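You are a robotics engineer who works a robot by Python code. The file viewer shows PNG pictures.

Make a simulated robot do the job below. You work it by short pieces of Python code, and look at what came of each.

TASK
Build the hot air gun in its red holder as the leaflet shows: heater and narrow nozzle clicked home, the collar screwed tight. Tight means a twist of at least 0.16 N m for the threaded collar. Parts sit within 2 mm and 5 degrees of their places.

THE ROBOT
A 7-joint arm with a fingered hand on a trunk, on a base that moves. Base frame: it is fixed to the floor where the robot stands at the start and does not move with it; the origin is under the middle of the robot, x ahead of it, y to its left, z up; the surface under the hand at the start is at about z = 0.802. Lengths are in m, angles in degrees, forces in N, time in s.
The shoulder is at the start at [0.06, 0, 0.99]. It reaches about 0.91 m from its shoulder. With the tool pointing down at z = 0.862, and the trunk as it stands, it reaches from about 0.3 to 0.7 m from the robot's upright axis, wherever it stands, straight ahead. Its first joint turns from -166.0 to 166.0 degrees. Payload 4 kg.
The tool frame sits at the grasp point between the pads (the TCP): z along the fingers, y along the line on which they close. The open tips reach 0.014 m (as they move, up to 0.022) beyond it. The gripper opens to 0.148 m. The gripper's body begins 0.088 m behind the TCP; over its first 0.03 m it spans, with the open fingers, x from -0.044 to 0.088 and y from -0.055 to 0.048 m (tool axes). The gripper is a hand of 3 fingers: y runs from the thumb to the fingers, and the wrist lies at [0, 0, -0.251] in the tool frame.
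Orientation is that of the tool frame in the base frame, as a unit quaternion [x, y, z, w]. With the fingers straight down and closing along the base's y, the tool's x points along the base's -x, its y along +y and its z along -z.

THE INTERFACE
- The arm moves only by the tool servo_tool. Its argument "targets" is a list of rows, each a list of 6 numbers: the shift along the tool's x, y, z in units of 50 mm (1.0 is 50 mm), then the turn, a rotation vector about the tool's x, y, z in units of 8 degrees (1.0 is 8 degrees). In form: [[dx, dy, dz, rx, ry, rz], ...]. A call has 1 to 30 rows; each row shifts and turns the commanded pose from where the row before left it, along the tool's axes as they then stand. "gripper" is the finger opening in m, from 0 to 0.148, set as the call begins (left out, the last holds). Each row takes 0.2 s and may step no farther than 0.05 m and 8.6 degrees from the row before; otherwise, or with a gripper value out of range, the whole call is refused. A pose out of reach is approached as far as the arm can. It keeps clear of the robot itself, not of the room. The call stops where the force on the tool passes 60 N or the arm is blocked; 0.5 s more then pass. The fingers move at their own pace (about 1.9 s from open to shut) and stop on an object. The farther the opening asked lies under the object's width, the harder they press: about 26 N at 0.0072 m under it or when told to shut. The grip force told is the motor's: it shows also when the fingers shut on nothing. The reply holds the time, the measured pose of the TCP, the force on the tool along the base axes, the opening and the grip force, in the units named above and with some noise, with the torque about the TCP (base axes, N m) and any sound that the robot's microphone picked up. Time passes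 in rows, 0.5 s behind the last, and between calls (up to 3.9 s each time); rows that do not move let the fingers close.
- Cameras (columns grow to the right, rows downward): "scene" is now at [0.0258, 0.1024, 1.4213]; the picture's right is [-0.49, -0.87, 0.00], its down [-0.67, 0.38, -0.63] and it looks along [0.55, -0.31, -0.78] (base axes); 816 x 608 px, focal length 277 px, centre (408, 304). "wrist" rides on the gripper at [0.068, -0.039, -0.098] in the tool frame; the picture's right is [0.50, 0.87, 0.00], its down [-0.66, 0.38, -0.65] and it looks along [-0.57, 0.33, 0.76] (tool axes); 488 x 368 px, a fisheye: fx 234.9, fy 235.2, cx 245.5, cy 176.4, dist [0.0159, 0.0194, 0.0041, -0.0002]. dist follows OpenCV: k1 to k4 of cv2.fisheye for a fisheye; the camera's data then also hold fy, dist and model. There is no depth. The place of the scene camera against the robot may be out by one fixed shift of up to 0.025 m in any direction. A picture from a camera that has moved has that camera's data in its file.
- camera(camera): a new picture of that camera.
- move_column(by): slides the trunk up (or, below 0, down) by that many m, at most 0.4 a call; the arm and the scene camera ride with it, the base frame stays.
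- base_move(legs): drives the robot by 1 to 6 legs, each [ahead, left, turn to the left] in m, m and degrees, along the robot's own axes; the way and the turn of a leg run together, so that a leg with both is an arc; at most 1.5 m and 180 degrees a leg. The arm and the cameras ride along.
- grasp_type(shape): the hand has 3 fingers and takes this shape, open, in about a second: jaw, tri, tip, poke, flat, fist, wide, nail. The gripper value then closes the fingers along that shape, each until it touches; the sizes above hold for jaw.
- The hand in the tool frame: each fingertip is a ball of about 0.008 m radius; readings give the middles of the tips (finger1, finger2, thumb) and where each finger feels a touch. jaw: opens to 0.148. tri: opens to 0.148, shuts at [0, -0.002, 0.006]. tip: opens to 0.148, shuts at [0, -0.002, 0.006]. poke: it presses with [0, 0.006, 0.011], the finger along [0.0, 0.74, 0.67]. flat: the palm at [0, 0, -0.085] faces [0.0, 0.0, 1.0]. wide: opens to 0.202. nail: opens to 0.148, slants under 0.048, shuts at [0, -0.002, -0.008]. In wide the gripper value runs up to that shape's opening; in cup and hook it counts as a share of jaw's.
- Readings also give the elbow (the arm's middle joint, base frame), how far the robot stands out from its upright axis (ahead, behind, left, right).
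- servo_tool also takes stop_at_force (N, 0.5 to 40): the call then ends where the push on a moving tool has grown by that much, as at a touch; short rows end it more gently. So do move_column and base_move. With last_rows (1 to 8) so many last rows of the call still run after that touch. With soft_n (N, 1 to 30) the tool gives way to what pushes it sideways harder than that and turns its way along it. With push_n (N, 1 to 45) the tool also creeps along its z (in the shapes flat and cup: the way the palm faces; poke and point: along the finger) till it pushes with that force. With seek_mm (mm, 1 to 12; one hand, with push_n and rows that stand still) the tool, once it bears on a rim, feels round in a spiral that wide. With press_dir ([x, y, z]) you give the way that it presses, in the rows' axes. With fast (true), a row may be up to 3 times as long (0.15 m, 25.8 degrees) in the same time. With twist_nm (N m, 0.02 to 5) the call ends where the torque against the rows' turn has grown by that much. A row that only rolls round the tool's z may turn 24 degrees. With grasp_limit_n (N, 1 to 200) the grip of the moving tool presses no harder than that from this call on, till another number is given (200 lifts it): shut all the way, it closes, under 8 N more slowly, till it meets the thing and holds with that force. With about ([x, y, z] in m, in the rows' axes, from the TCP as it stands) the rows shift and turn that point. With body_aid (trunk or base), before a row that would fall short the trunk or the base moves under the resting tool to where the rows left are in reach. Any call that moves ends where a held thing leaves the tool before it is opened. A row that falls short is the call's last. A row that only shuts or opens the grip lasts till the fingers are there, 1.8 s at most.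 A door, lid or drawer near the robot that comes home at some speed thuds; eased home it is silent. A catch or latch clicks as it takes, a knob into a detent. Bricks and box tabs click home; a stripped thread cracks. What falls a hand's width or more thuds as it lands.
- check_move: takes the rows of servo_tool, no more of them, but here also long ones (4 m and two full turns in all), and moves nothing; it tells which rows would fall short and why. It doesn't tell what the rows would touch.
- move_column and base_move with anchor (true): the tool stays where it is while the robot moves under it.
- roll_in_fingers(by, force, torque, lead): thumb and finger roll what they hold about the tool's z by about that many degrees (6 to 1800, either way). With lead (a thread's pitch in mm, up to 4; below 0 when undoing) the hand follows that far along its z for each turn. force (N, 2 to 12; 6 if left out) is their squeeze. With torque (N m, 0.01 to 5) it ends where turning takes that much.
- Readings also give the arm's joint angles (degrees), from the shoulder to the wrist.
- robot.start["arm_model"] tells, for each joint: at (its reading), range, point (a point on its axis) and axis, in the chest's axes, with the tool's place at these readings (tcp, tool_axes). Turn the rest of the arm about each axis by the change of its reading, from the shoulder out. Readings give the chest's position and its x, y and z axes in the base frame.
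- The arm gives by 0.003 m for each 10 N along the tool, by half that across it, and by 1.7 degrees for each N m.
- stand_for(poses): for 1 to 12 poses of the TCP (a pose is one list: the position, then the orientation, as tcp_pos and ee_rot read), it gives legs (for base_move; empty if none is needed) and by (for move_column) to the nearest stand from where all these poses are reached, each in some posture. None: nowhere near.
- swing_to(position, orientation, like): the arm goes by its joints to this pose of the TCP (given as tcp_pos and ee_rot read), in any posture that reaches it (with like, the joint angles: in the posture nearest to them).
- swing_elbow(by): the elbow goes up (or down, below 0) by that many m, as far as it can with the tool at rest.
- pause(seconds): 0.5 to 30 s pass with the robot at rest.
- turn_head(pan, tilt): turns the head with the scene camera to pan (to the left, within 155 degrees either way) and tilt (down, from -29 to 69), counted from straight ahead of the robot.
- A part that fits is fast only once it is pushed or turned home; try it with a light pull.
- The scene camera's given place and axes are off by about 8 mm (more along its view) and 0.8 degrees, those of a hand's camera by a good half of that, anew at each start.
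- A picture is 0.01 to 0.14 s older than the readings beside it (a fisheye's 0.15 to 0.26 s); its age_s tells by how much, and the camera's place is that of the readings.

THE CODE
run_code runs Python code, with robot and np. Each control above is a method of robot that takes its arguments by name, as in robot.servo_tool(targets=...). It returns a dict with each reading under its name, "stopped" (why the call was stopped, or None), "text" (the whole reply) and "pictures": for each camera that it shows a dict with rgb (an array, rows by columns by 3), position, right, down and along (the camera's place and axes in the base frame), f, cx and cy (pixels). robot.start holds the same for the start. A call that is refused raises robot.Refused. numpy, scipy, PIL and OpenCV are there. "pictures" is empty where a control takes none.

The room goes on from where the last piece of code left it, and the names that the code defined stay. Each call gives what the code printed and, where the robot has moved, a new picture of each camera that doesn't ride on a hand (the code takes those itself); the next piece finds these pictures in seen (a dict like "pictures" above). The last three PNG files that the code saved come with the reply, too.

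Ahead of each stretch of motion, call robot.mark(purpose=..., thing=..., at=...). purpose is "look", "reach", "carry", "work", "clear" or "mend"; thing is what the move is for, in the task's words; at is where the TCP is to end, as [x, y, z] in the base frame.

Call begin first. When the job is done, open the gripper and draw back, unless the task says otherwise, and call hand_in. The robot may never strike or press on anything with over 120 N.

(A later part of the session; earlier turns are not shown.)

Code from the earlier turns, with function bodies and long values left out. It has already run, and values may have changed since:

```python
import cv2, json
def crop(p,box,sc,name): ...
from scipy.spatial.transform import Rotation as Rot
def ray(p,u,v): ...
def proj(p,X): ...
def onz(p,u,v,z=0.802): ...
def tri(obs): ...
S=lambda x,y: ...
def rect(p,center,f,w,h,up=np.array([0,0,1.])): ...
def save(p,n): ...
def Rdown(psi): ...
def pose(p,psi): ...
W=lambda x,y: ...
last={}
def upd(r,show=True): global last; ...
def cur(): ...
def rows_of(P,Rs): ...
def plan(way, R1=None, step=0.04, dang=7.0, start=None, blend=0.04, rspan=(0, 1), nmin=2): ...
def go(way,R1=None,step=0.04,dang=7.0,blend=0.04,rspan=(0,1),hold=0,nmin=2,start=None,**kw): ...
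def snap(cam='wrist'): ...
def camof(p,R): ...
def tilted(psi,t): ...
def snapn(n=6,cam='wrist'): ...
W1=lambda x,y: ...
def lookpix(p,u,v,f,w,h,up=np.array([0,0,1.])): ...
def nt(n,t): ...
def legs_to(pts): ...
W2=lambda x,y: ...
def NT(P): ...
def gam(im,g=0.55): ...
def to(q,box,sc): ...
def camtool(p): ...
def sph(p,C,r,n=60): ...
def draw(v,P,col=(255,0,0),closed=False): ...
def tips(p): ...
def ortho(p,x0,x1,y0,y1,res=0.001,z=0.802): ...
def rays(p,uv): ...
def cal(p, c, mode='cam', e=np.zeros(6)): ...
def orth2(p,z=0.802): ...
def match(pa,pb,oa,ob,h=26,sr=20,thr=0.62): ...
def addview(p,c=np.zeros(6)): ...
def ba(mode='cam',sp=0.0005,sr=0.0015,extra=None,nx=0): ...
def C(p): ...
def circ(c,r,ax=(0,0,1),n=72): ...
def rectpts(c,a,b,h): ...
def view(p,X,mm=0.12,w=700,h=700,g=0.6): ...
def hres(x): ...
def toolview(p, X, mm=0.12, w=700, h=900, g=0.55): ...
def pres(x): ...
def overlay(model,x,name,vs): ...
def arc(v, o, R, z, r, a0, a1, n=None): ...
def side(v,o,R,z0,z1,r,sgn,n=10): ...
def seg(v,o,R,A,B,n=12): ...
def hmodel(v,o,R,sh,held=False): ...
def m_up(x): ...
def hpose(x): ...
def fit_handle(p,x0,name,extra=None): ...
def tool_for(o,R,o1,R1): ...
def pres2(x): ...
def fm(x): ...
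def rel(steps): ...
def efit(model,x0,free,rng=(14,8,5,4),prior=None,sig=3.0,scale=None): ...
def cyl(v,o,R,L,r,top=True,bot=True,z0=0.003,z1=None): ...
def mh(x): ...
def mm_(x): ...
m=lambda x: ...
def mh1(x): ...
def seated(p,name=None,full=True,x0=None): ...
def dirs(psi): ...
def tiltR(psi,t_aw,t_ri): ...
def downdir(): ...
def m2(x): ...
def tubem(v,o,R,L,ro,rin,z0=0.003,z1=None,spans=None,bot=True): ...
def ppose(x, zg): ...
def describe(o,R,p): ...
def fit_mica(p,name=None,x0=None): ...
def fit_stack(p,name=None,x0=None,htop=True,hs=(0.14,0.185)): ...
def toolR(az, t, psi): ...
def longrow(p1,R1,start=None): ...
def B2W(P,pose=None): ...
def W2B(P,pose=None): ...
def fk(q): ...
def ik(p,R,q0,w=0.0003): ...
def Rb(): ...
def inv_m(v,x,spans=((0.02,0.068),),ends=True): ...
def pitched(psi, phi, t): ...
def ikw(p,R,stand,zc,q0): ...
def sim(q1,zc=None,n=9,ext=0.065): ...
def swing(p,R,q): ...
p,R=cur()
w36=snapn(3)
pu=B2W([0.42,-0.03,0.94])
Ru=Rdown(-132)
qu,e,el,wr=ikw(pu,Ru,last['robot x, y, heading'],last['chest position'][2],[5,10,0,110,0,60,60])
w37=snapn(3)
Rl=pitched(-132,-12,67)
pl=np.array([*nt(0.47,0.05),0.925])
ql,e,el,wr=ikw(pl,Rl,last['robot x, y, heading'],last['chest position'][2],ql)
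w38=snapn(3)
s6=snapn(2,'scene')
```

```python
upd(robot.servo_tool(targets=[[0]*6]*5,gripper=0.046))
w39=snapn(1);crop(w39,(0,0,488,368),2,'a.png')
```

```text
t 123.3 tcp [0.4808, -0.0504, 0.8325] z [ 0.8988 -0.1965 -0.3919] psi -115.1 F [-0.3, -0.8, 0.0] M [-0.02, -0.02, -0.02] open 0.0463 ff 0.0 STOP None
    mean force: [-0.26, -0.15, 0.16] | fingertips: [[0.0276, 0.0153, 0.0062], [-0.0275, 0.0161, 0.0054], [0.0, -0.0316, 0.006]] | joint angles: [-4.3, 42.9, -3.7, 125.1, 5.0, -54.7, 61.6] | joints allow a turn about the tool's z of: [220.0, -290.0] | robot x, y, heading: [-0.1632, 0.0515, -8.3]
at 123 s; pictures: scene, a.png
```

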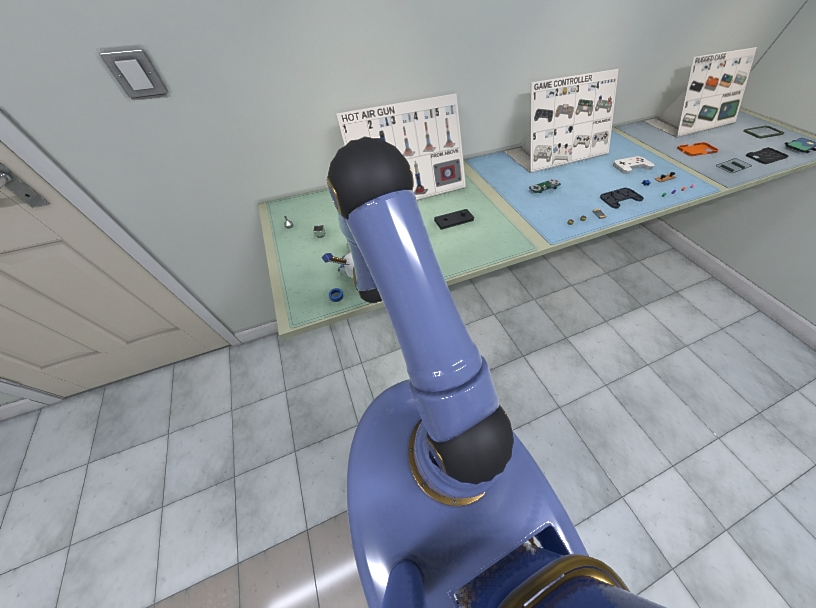

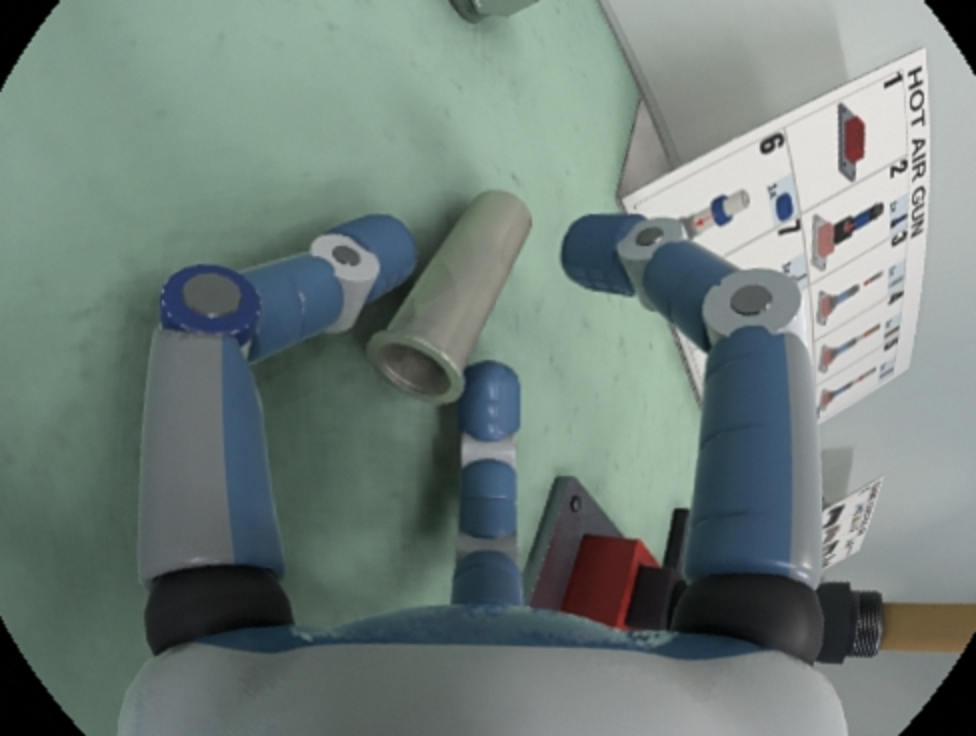

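```python
w40=snapn(1);print('change',np.abs(cv2.GaussianBlur(w40['rgb'],(0,0),1.5).astype(float)-cv2.GaussianBlur(w39['rgb'],(0,0),1.5))[90:205,180:270].max())
c=C(w40);fl=onz(c,415/2-.5,368/2-.5,0.816);print('flange',fl,NT(fl))
p,R=cur()
go([p+[0,0,0.03],p+[0,0,0.07]],R,step=0.015)
w41=snapn(2)
pg=np.array([*nt(0.515,0.05),0.90]);Rg=Rdown(-162)
qg,e,el,wr=ikw(pg,Rg,last['robot x, y, heading'],last['chest position'][2],[0,50,0,60,0,70,93]);print(qg.round(0),e);sim(qg,ext=0.016)
crop(w41,(0,0,488,368),2,'a.png')
```

```text
change 14.0
flange [ 0.4635 -0.0453  0.816 ] [0.4628 0.052  0.816 ]
t 125.0 tcp [0.4802, -0.0499, 0.9029] z [ 0.8988 -0.1965 -0.3919] psi -115.1 F [0.4, -0.1, 0.2] M [0.01, 0.0, 0.0] open 0.0463 ff 0.0 STOP None
    fingertips: [[0.0276, 0.0153, 0.0062], [-0.0275, 0.0161, 0.0054], [0.0, -0.0316, 0.006]] | joint angles: [-4.4, 31.1, -3.8, 127.1, 5.5, -45.0, 60.0] | joints allow a turn about the tool's z of: [230.0, -360.0] | robot x, y, heading: [-0.1632, 0.0515, -8.3]
[ 1. 57. -0. 44.  0. 79. 93.] 0.0001915226321274185
0.0 tcp ntz [0.478 0.049 0.905] end [0.493 0.049 0.899] wrist [0.25 0.05 1.  ] elbow [0.09 0.05 1.29]
0.12 tcp ntz [0.511 0.056 0.882] end [0.524 0.056 0.874] wrist [0.3  0.05 1.01] elbow [0.11 0.05 1.28]
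0.25 tcp ntz [0.535 0.062 0.866] end [0.547 0.062 0.855] wrist [0.34 0.06 1.03] elbow [0.12 0.05 1.27]
0.38 tcp ntz [0.551 0.066 0.855] end [0.562 0.066 0.843] wrist [0.38 0.06 1.04] elbow [0.14 0.05 1.25]
0.5 tcp ntz [0.559 0.067 0.851] end [0.568 0.067 0.838] wrist [0.42 0.06 1.06] elbow [0.15 0.04 1.24]
0.62 tcp ntz [0.559 0.066 0.854] end [0.566 0.066 0.84 ] wrist [0.45 0.06 1.08] elbow [0.16 0.04 1.22]
0.75 tcp ntz [0.551 0.063 0.863] end [0.556 0.063 0.848] wrist [0.48 0.06 1.1 ] elbow [0.17 0.04 1.21]
0.88 tcp ntz [0.536 0.057 0.879] end [0.539 0.057 0.863] wrist [0.5  0.05 1.13] elbow [0.18 0.04 1.19]
1.0 tcp ntz [0.515 0.05  0.9  ] end [0.515 0.05  0.884] wrist [0.51 0.05 1.15] elbow [0.19 0.03 1.17]
at 125 s; pictures: scene, a.png
```

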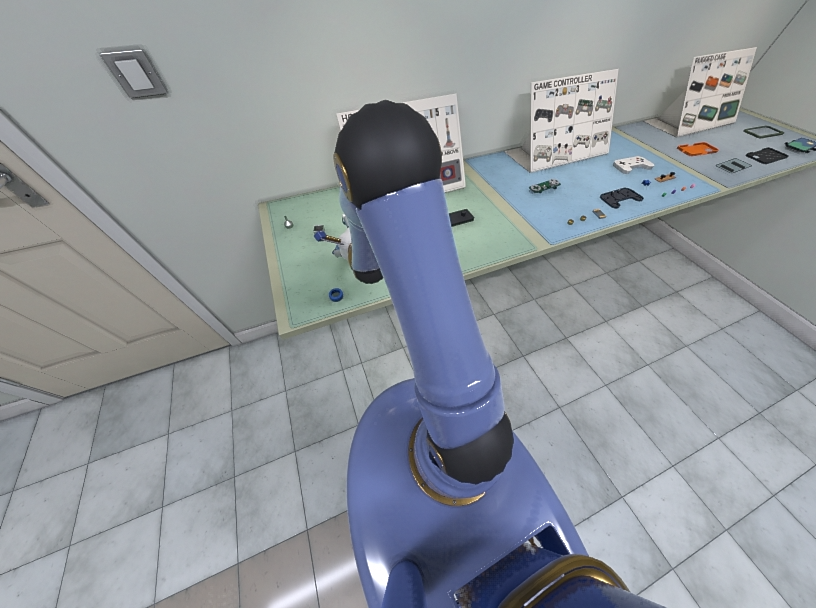

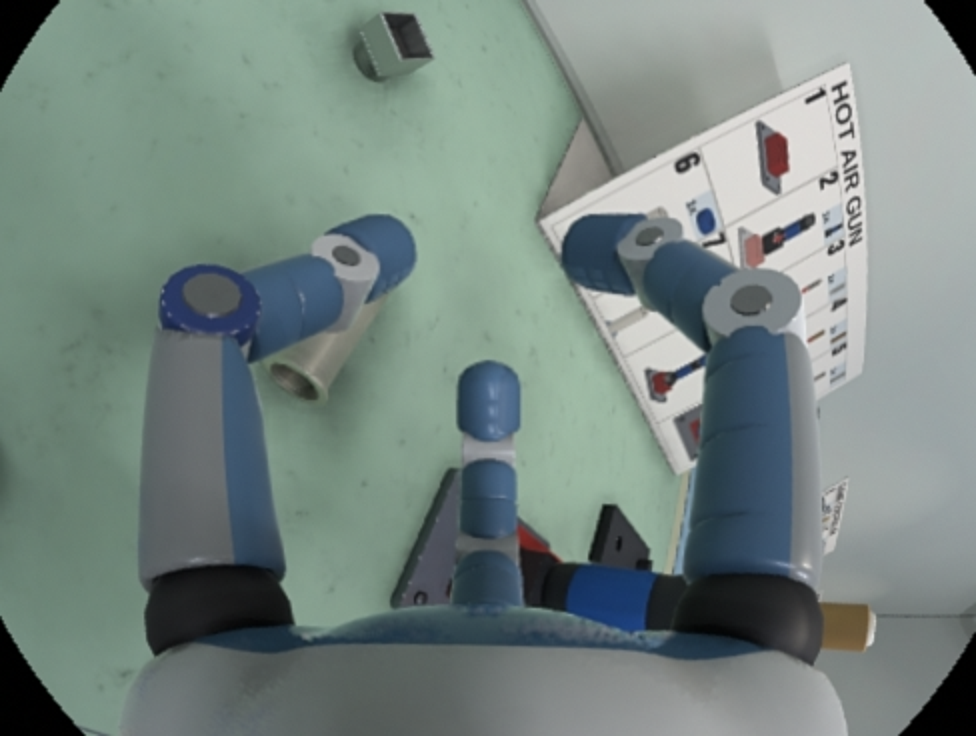

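```python
pg=np.array([*nt(0.505,0.05),0.895])
rows=plan([pg],Rg,step=0.02,dang=6)+[[0]*6]*2
t=robot.check_move(targets=rows)['text'];print(t)
if t.startswith('every'):
    upd(robot.servo_tool(targets=rows,gripper=0.06))
    w42=snapn(4);crop(w42,(0,0,488,368),2,'a.png')
    save(view(w42,[*nt(0.5,0.05),0.815],0.12,1000,800,0.8),'b.png')
```

```text
every row is in reach
fingertips at the last pose, as now bent (base frame): [[0.528, -0.077, 0.89], [0.475, -0.067, 0.89], [0.511, -0.027, 0.89]]
t 128.6 tcp [0.5053, -0.0569, 0.8969] z [-0.0002 -0.002  -1.    ] psi -161.7 F [0.6, 0.0, 0.0] M [-0.01, -0.03, 0.03] open 0.0601 ff 0.1 STOP None
    mean force: [0.24, -0.29, 0.69] | fingertips: [[0.0336, 0.0189, 0.0054], [-0.033, 0.0189, 0.0067], [-0.0004, -0.0385, 0.0058]] | joint angles: [-13.4, 57.3, -35.8, 50.8, 30.0, 79.2, 79.3] | joints allow a turn about the tool's z of: [100.0, -270.0] | robot x, y, heading: [-0.1632, 0.0515, -8.3]
at 129 s; pictures: scene, a.png, b.png
```

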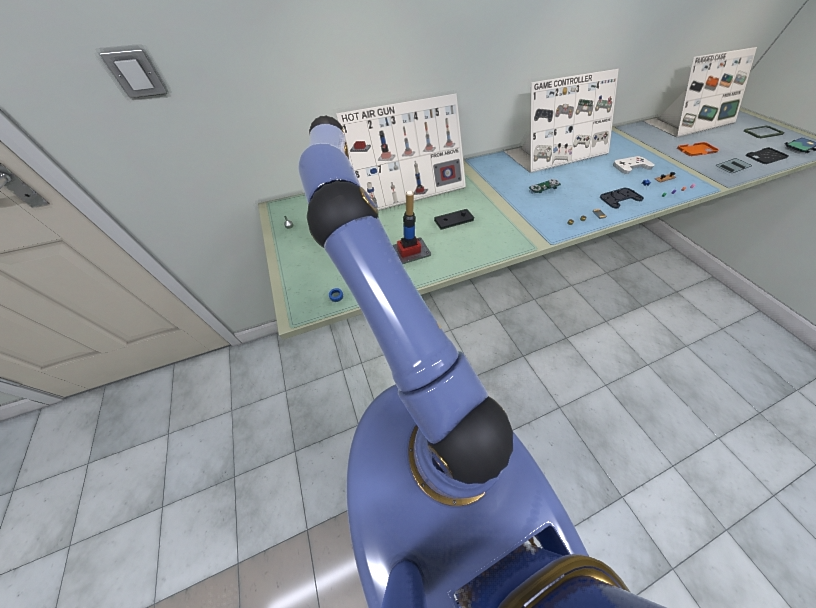

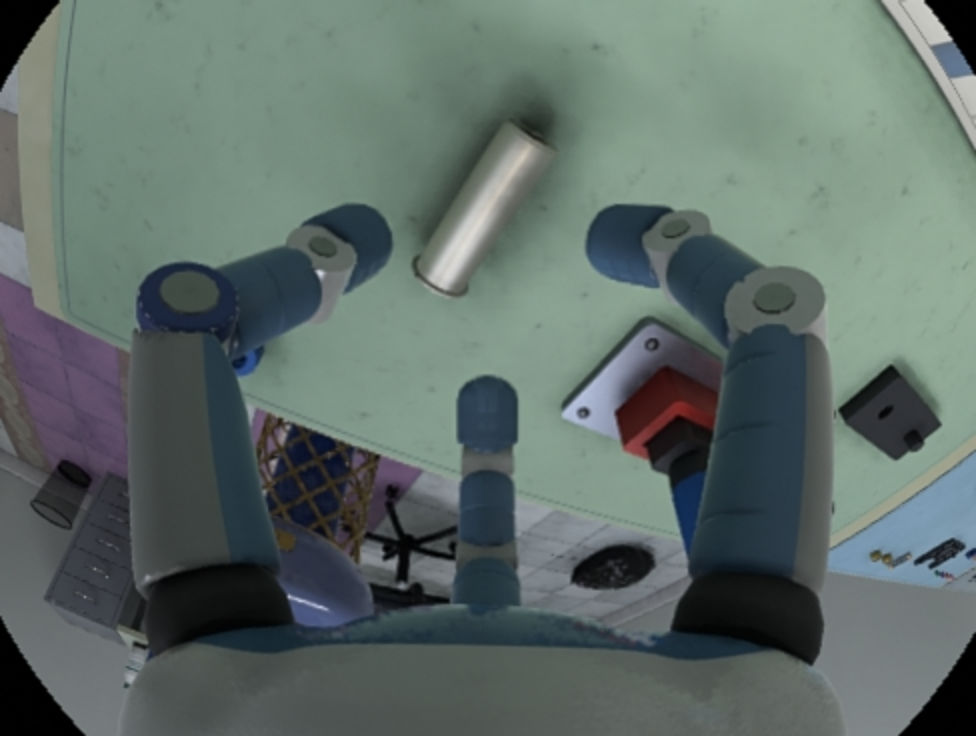

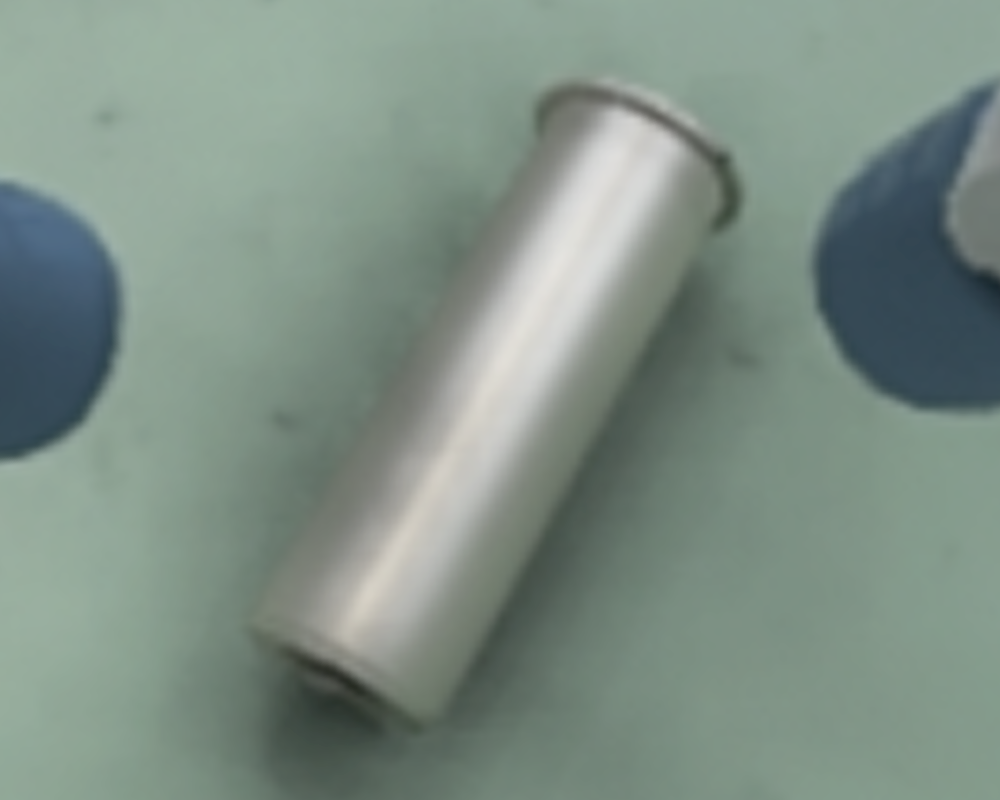

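```python
u42=view(w42,[*nt(0.5,0.05),0.815],0.12,1000,800,0.8)
def axisR(a):
    a=np.array(a,float)/np.linalg.norm(a);return Rot.align_vectors([a],[[0,0,1.]])[0]
def lying(v,x):
    A=np.array([x[0],x[1],0.802+0.014]);B=np.array([x[2],x[3],0.802+0.012]);R=axisR(B-A);L=np.linalg.norm(B-A)
    return [side(v,A,R,0.008,L-0.004,x[4],1,20),side(v,A,R,0.008,L-0.004,x[4],-1,20),arc(v,A,R,0,0.014,-85,85),arc(v,A,R,L,x[4]-0.0005,-70,70)]
A=onz(u42,640,152,0.816);B=onz(u42,338,677,0.814);print(A,B,np.linalg.norm(A-B))
xl=efit(lambda x:lying(u42,x),[*A[:2],*B[:2],0.012],range(5),rng=(15,10,6));overlay(lambda x:lying(u42,x),xl,'a.png',[u42])
A=np.array(xl[:2]);B=np.array(xl[2:4]);print(xl,efit.rms,'L',np.linalg.norm(B-A),'heading',np.degrees(np.arctan2(*(B-A)[::-1])))
```

```text
[ 0.4618 -0.0468  0.816 ] [ 0.5367 -0.0638  0.814 ] 0.07678368266228658
[ 0.4631 -0.0467  0.5375 -0.0638  0.0119] 1.4288554227877672 L 0.07632045215968088 heading -12.910881660078458
at 129 s; pictures: a.png
```

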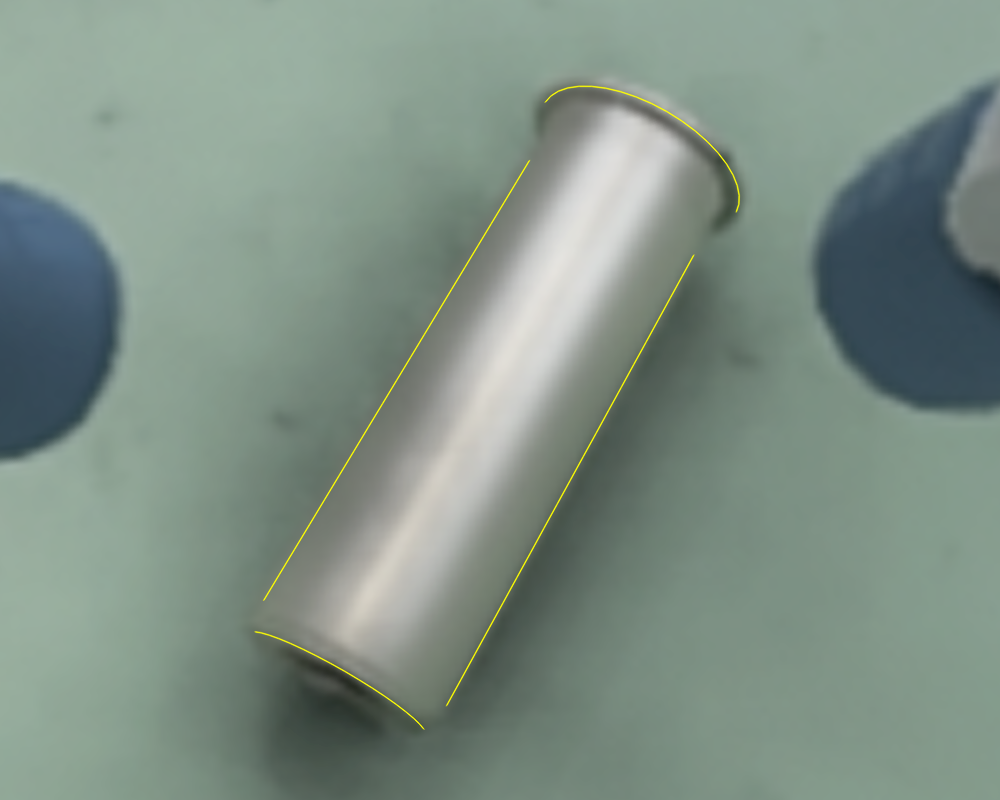

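```python
hd=-12.9;ux=np.array([np.cos(np.radians(hd)),np.sin(np.radians(hd))]);uy=np.array([ux[1],-ux[0]])
gp=np.array([0.4622,-0.0465])+0.042*ux+0.0067*uy;print(gp)
Rg=Rdown(hd-150)
go([[*gp,0.86],[*gp,0.832]],Rg,step=0.016,blend=0.02,gripper=0.066)
p,_=cur();d=np.array([*gp,0.8195])-p
upd(robot.servo_tool(targets=rel([d/4]*4+[[0,0,0]]),stop_at_force=3))
w43=snapn(3)
u43=view(w43,[*nt(0.5,0.05),0.815],0.12,1000,800,0.8)
xl3=efit(lambda x:lying(u43,x)[:2],xl,range(4),rng=(20,12,6),prior=lambda x:[(x[0]-xl[0])/.002,(x[2]-xl[2])/.002])
for T in tips(w43): draw(u43,sph(u43,T,0.008),(0,255,0))
overlay(lambda x:lying(u43,x),xl3,'a.png',[u43])
p,R=cur();print(xl3,'in tool',R.inv().apply([*xl3[:2],0.816]-p),R.inv().apply([*xl3[2:4],0.814]-p))
```

```text
[ 0.5016 -0.0624]
t 130.4 tcp [0.5005, -0.0605, 0.8309] z [-0.004   0.0005 -1.    ] psi -163.2 F [-0.4, -0.3, 0.1] M [-0.01, 0.0, 0.01] open 0.0657 ff 0.1 STOP None
    fingertips: [[0.0356, 0.02, 0.0063], [-0.0346, 0.0211, 0.0055], [-0.0006, -0.041, 0.0065]] | joint angles: [-13.7, 60.3, -34.3, 57.0, 31.2, 70.9, 78.5] | joints allow a turn about the tool's z of: [100.0, -280.0] | robot x, y, heading: [-0.1632, 0.0515, -8.3]
t 131.5 tcp [0.5019, -0.0653, 0.819] z [-0.004   0.0005 -1.    ] psi -163.2 F [0.6, 0.2, 0.4] M [-0.04, -0.01, 0.04] open 0.0657 ff 0.2 STOP None
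    fingertips: [[0.0356, 0.02, 0.0063], [-0.0346, 0.0211, 0.0055], [-0.0006, -0.041, 0.0065]] | joint angles: [-13.2, 61.5, -34.0, 56.6, 31.5, 69.9, 78.3] | joints allow a turn about the tool's z of: [100.0, -280.0] | robot x, y, heading: [-0.1632, 0.0515, -8.3]
[ 0.4632 -0.0482  0.5377 -0.0652  0.0119] in tool [-0.0415 -0.0078  0.0032] [ 0.0348 -0.0083  0.0049]
at 132 s; pictures: scene, a.png
```

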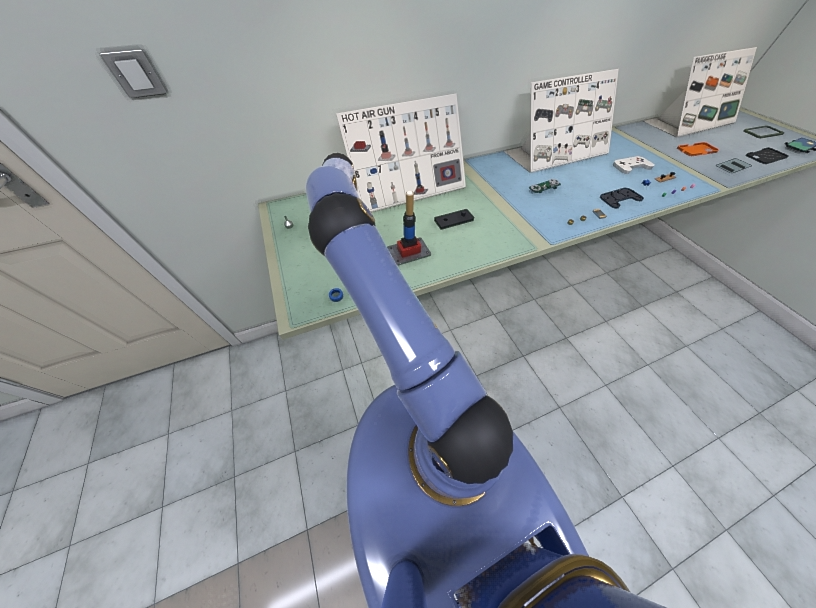

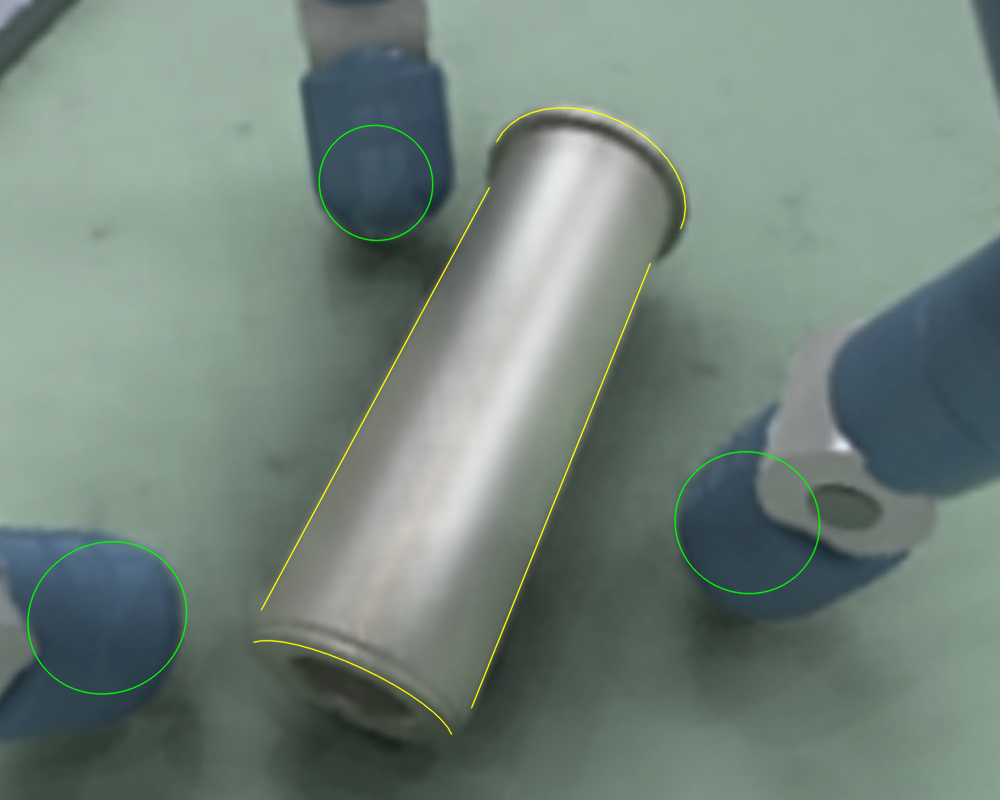

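```python
upd(robot.servo_tool(targets=[[0]*6]*2,gripper=0.0,grasp_limit_n=7))
w44=snapn(3)
u44=view(w44,[*nt(0.5,0.05),0.815],0.12,1000,800,0.8)
for T in tips(w44): draw(u44,sph(u44,T,0.008),(0,255,0))
overlay(lambda x:lying(u44,x),xl3,'a.png',[u44])
```

```text
t 133.6 tcp [0.5018, -0.0652, 0.8191] z [-0.004   0.0005 -1.    ] psi -163.2 F [-0.3, -0.1, -0.7] M [0.01, 0.01, 0.01] open 0.0307 ff 6.7 STOP None
    mean force: [-0.18, -0.15, -0.07] | fingertips: [[0.0214, 0.0116, 0.0068], [-0.016, 0.01, 0.0063], [-0.0001, -0.0262, 0.0057]] | touch: [[0.0211, 0.0048, 0.0065], [-0.0162, 0.0046, 0.006], [-0.0002, -0.0194, 0.0059]] | joint angles: [-13.3, 61.5, -34.0, 56.7, 31.5, 69.9, 78.3] | joints allow a turn about the tool's z of: [100.0, -280.0] | robot x, y, heading: [-0.1632, 0.0515, -8.3]
at 134 s; pictures: scene, a.png
```

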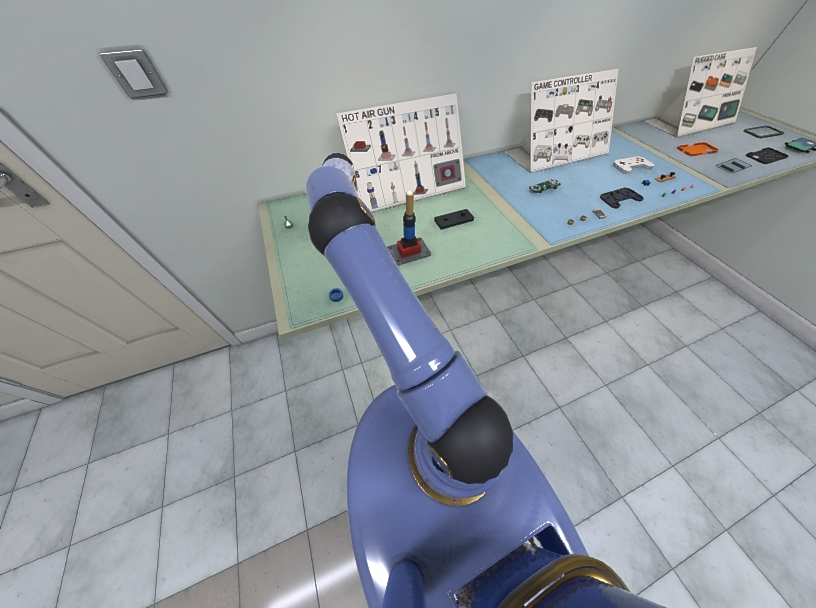

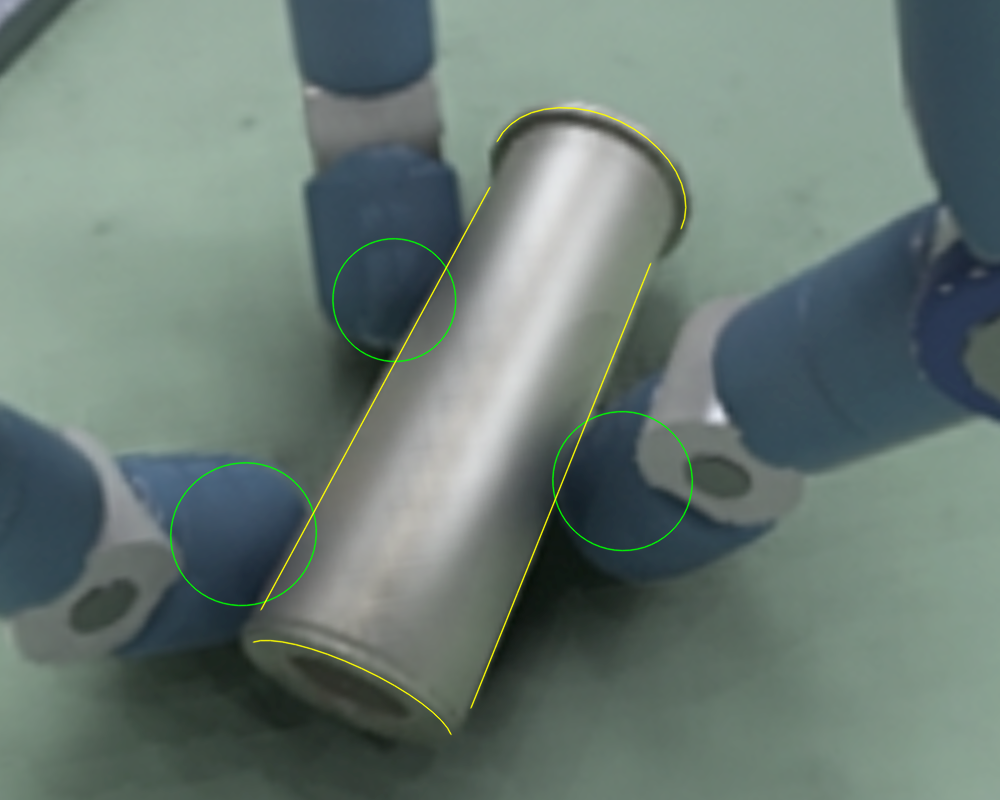

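```python
PHI=-28
Rh=pitched(PHI-150,PHI,90)
toff=np.array([-0.0425,-0.0078,0.0045])     # flange centre in the tool frame
G=np.array([0.4135,-0.2065])
ph=np.array([*G,1.04])-Rh.apply(toff);print(ph,Rh.apply([1,0,0]))
p,R=cur()
rows=rel([[0,0,0.005],[0,0,0.012],[0,0,0.018]])
rows+=plan([[0.49,-0.06,0.96],[0.445,-0.10,1.10],ph+[0,0,0.012],ph],Rh,step=0.02,dang=6,blend=0.05,start=(p+[0,0,0.035],R),rspan=(0.05,0.85))+[[0]*6]*2
print(len(rows));t=robot.check_move(targets=rows)['text'];print(t)
```

```text
[ 0.4059 -0.2113  1.0825] [-0.  0.  1.]
26
every row is in reach
fingertips at the last pose, as now bent (base frame): [[0.405, -0.224, 1.104], [0.406, -0.222, 1.067], [0.423, -0.191, 1.083]]
at 134 s; pictures: scene
```

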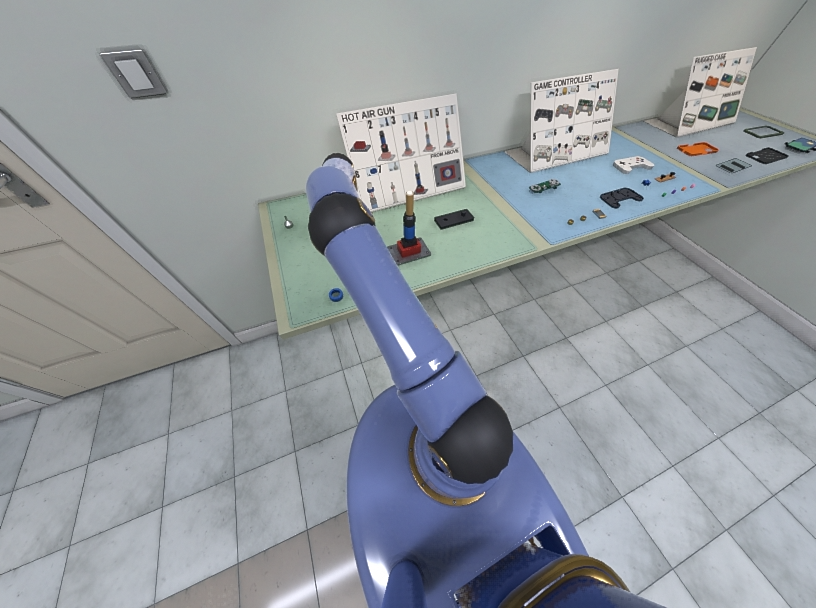

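```python
robot.mark(purpose='carry',thing='steel tube over the brown sleeve',at=[float(ph[0]),float(ph[1]),0.991])
p,R=cur()
rows=rel([[0,0,0.005],[0,0,0.012],[0,0,0.018]])
rows+=plan([[0.485,-0.06,0.96],[0.44,-0.11,1.095]],Rh,step=0.02,dang=6,blend=0.05,start=(p+[0,0,0.035],R))+[[0]*6]
t=robot.check_move(targets=rows)['text'];assert t.startswith('every'),t
upd(robot.servo_tool(targets=rows,grasp_limit_n=14))
w45=snapn(3);crop(w45,(0,0,488,368),2,'a.png')
ts=[toolview(p,[0,-0.008,0.005],0.12,650,900,0.8) for p in (w44,w45)]
save(np.hstack([t['rgb'] for t in ts]),'b.png')
```

```text
t 138.5 tcp [0.4389, -0.1083, 1.0959] z [ 0.8865 -0.4627  0.0079] psi -116.8 F [0.7, -0.5, 0.1] M [-0.02, -0.01, 0.01] open 0.0274 ff 14.0 STOP None
    fingertips: [[0.0084, 0.0078, 0.0013], [-0.0062, 0.0076, 0.0004], [-0.0004, -0.0242, 0.0063]] | touch: [[0.0062, 0.0042, 0.0021], [-0.005, 0.0038, 0.0025], [0.0001, -0.0216, 0.0056]] | joint angles: [-44.3, 17.2, -46.7, 133.3, 22.4, -53.8, 89.4] | joints allow a turn about the tool's z of: [90.0, -360.0] | robot x, y, heading: [-0.1632, 0.0515, -8.3]
at 139 s; pictures: scene, a.png, b.png
```

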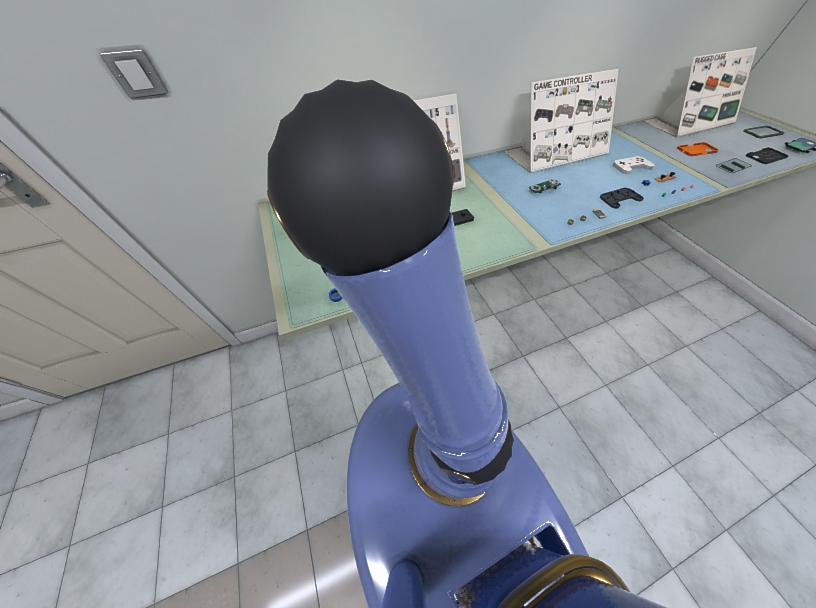

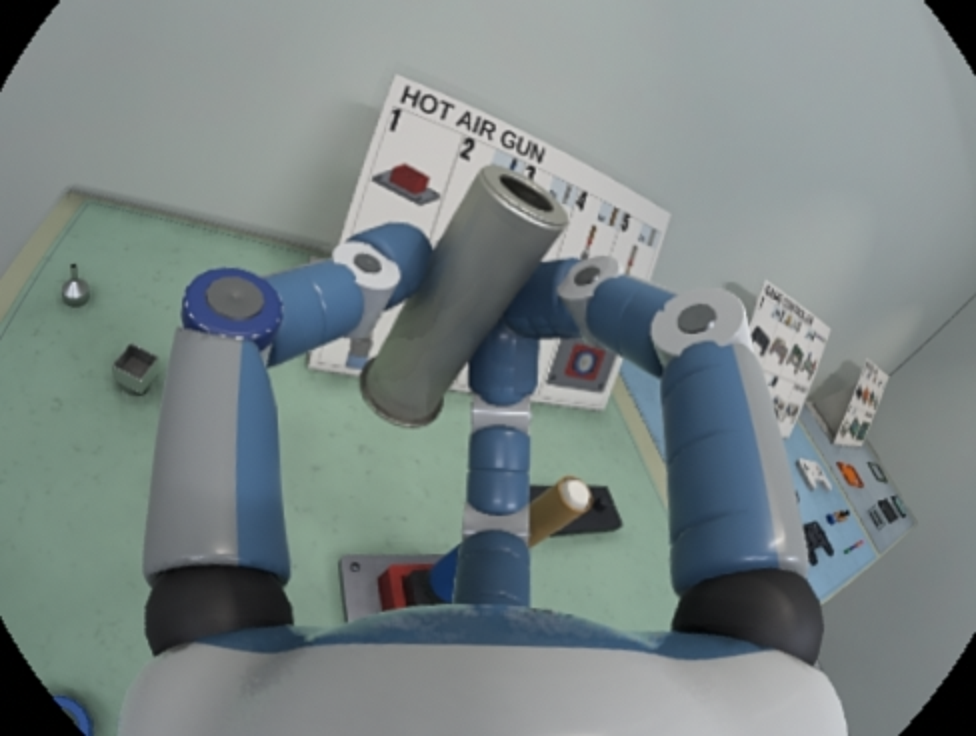

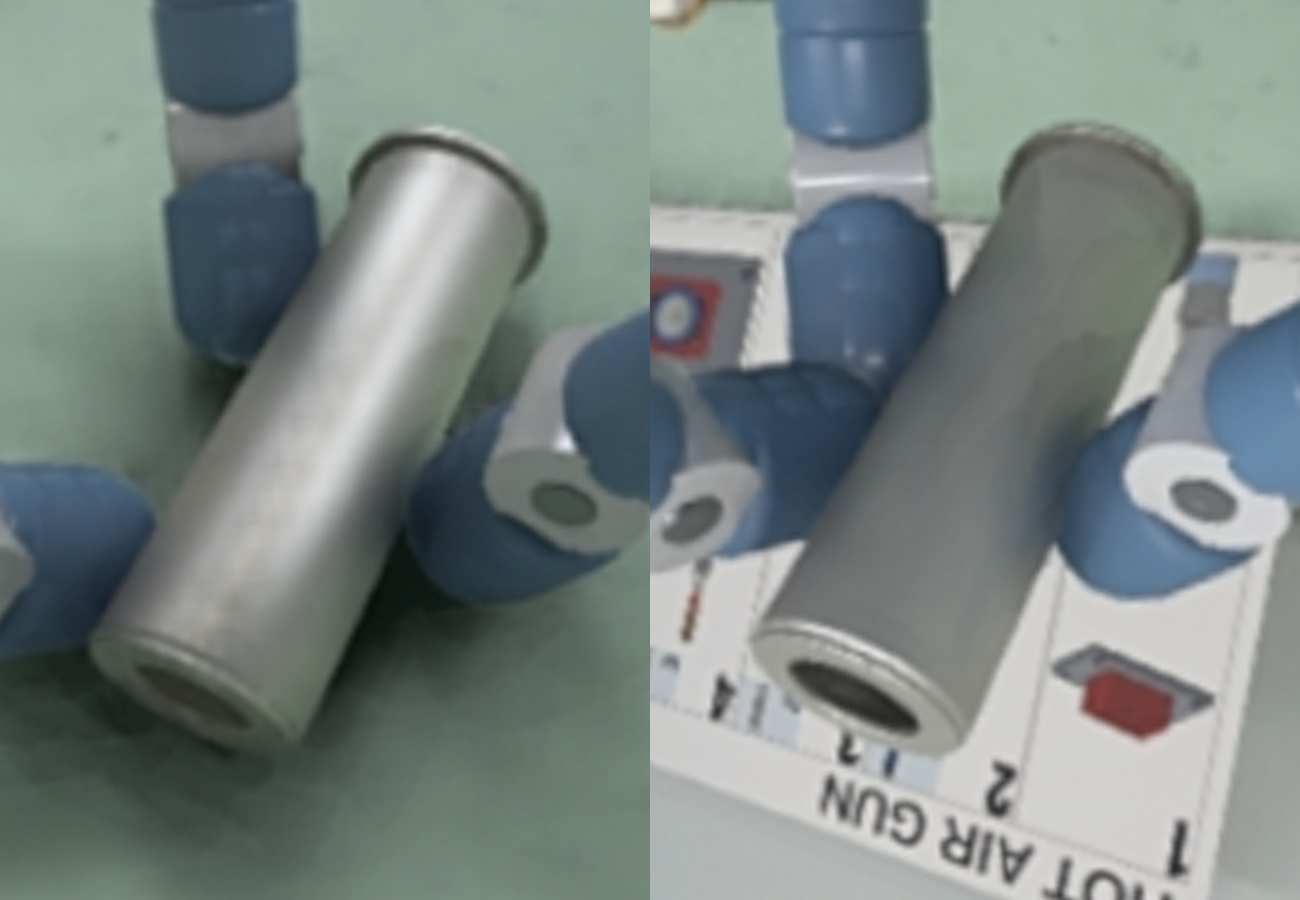

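```python
TS=np.array([0.0765,0.012,0.014,0.0075])  # length, radius, flange radius, top hole radius
def tpose(x):  # tool frame: x = axis point at the TCP level (x,y,z), two tilts; x[0] = shift along the tube
    R=Rot.from_rotvec([0,x[3],x[4]],degrees=True)*Rot.from_euler('y',90,degrees=True)
    return np.array(x[:3])-R.apply([0,0,0.0425]),R
def tmod(v,o,R,ts=TS,spans=((0.004,0.026),(0.055,0.073)),hole=True):
    L,r,rf,rh=ts
    m=[arc(v,o,R,0.0003,rf,-80,80),arc(v,o,R,L-0.0007,r,110,250)]
    if hole: m+=[arc(v,o,R,L,rh,-180,172)]
    for a,b in spans: m+=[side(v,o,R,a,b,r,1),side(v,o,R,a,b,r,-1)]
    return m
def fit_tube(p,x0,name=None,rng=(12,8,5,4),free=range(5),pr=None):
    u=toolview(p,[0,-0.008,0.005],0.11,700,950,0.8)
    m=lambda x:tmod(u,*tpose(x),x[5:9])
    tp=np.array(p['touch']) if 'touch' in p else None
    x=efit(m,x0,free,rng=rng,scale=[.001]*3+[1,1]+[.001]*4,prior=pr)
    if name: overlay(m,x,name,[u])
    o,R=tpose(x);print('tube in tool',x,'flange',o,'rms %.2f'%efit.rms,efit.sd)
    return x
xt44=fit_tube(w44,[0,-0.0078,0.004,-1.5,0,*TS],'a.png',free=range(9),pr=lambda x:[(x[2]-0.004)/0.0007,(x[3]+1.5)/0.4,(x[5]-0.0765)/0.0007,(x[1]+0.0075)/0.0005])
xt45=fit_tube(w45,xt44,'b.png',rng=(16,10,6,4),pr=lambda x:[(x[1]+0.0087)/0.0007,(x[2]-0.004)/0.002])
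```

```text
tube in tool [ 0.0008 -0.0077  0.0049 -1.5263  0.2997  0.0753  0.0123  0.0143  0.0063] flange [-0.0417 -0.0079  0.0038] rms 1.46 [0.0006 0.0002 0.0006 0.3587 0.1673 0.0005 0.0001 0.0003 0.0002]
tube in tool [ 0.0017 -0.0093  0.0013  0.2066 -0.5844  0.0753  0.0123  0.0143  0.0063] flange [-0.0408 -0.0089  0.0015] rms 1.42 [0.0002 0.0001 0.0004 0.4569 0.1812]
at 139 s; pictures: a.png, b.png
```

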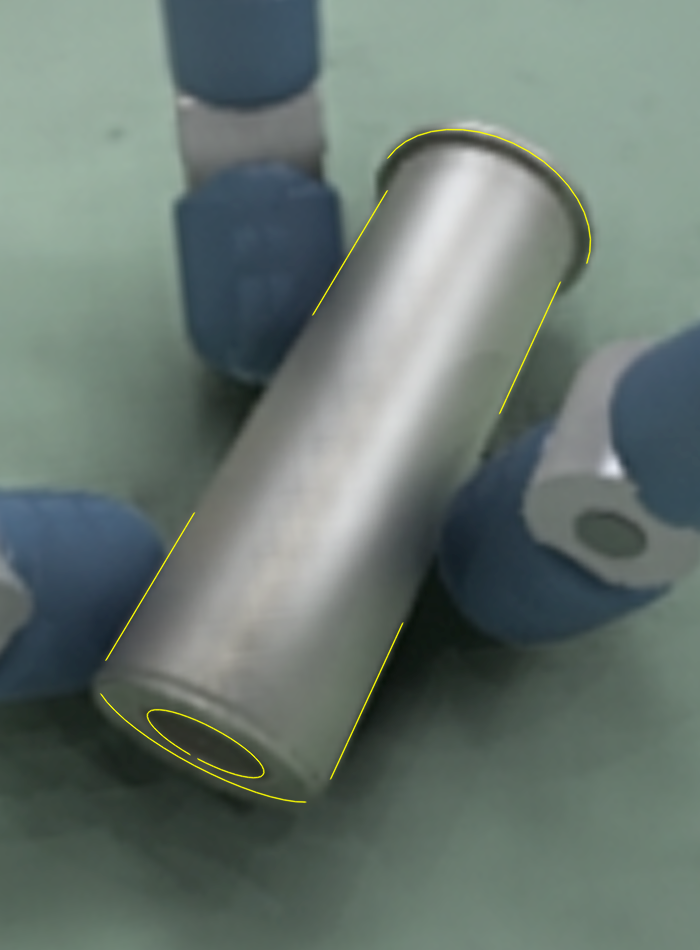

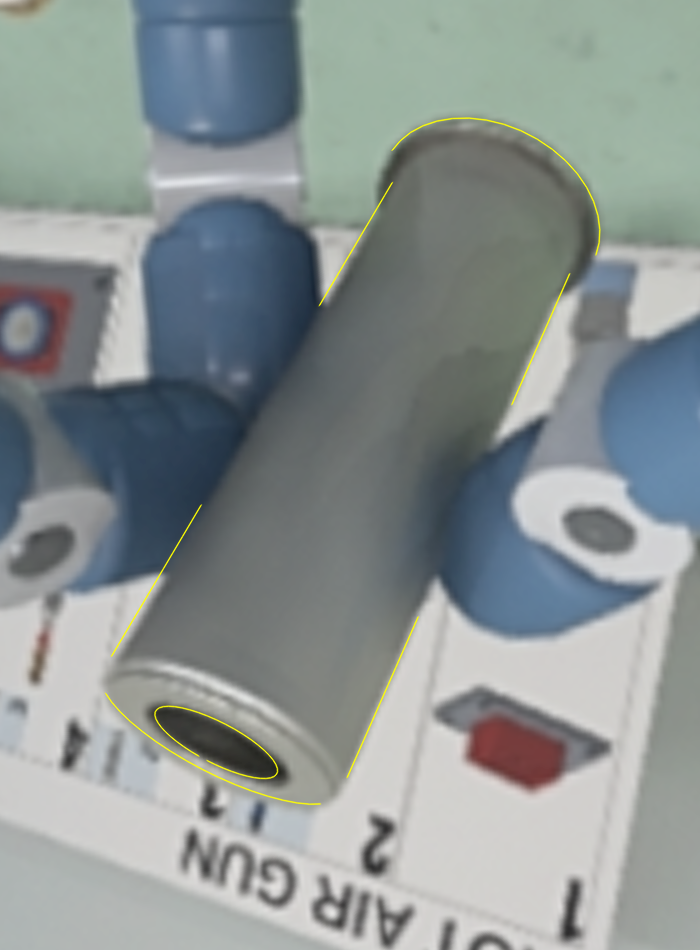

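```python
x0=xt45.copy();x0[5:9]=[0.0763,0.0121,0.0143,0.0068]
xt45=fit_tube(w45,x0,None,rng=(8,6,4),pr=lambda x:[(x[1]+0.0087)/0.0005,(x[2]-0.0035)/0.0007])
o,Rt=tpose(xt45)
ph=np.array([*G,1.03])-Rh.apply(o);print(ph)
go([ph+[0.003,0.012,0.014],ph],Rh,step=0.018,blend=0.02,hold=2)
w46=snapn(4);crop(w46,(0,0,488,368),2,'a.png')
xt46=fit_tube(w46,xt45,None,rng=(8,6,4),pr=lambda x:[(x[1]+0.0087)/0.0005,(x[2]-0.0035)/0.0007])
u46=view(w46,[*G,1.0],0.11,800,1100,0.7)
def world_tube(p,x):
    o,R=tpose(x);Rt=Rot.from_quat(p['ee_rot']);return np.array(p['tcp_pos'])+Rt.apply(o),Rt*R
o,R=world_tube(w46,xt46);print(o,R.apply([0,0,1]))
for v,P in tmod(u46,o,R,xt46[5:9]): draw(u46,P,(255,255,0))
for z,r in ((1.0085,0.0066),(1.0065,0.0102),(0.9475,0.0102),(0.9335,0.0178)): draw(u46,circ([*G,z],r),(255,0,0))
save(u46,'b.png')
```

```text
tube in tool [ 0.0006 -0.0092  0.0023  0.0032 -0.7185  0.0763  0.0121  0.0143  0.0068] flange [-0.0419 -0.0087  0.0023] rms 1.43 [0.0002 0.0001 0.0003 0.4017 0.1663]
[ 0.4074 -0.2131  1.0719]
t 140.9 tcp [0.4069, -0.2138, 1.071] z [ 0.883  -0.4694 -0.0007] psi -118.1 F [-0.6, 0.5, -0.8] M [-0.01, 0.01, -0.02] open 0.0274 ff 13.9 STOP None
    mean force: [0.27, -0.21, -0.41] | fingertips: [[0.0084, 0.0078, 0.0013], [-0.0062, 0.0076, 0.0004], [-0.0004, -0.026, 0.0055]] | touch: [[0.0062, 0.0033, 0.0013], [-0.0055, 0.0042, 0.002], [0.0, -0.0213, 0.0053]] | joint angles: [-26.4, 22.6, -49.1, 134.4, -0.8, -59.7, 107.5] | joints allow a turn about the tool's z of: [80.0, -360.0] | robot x, y, heading: [-0.1632, 0.0515, -8.3]
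tube in tool [ 0.0004 -0.0093  0.0027  0.315  -0.4676  0.0763  0.0121  0.0143  0.0068] flange [-0.0421 -0.0089  0.0029] rms 1.38 [0.0002 0.0001 0.0003 0.3799 0.1682]
[ 0.4137 -0.2072  1.029 ] [-0.0017  0.007   1.    ]
at 141 s; pictures: scene, a.png, b.png
```

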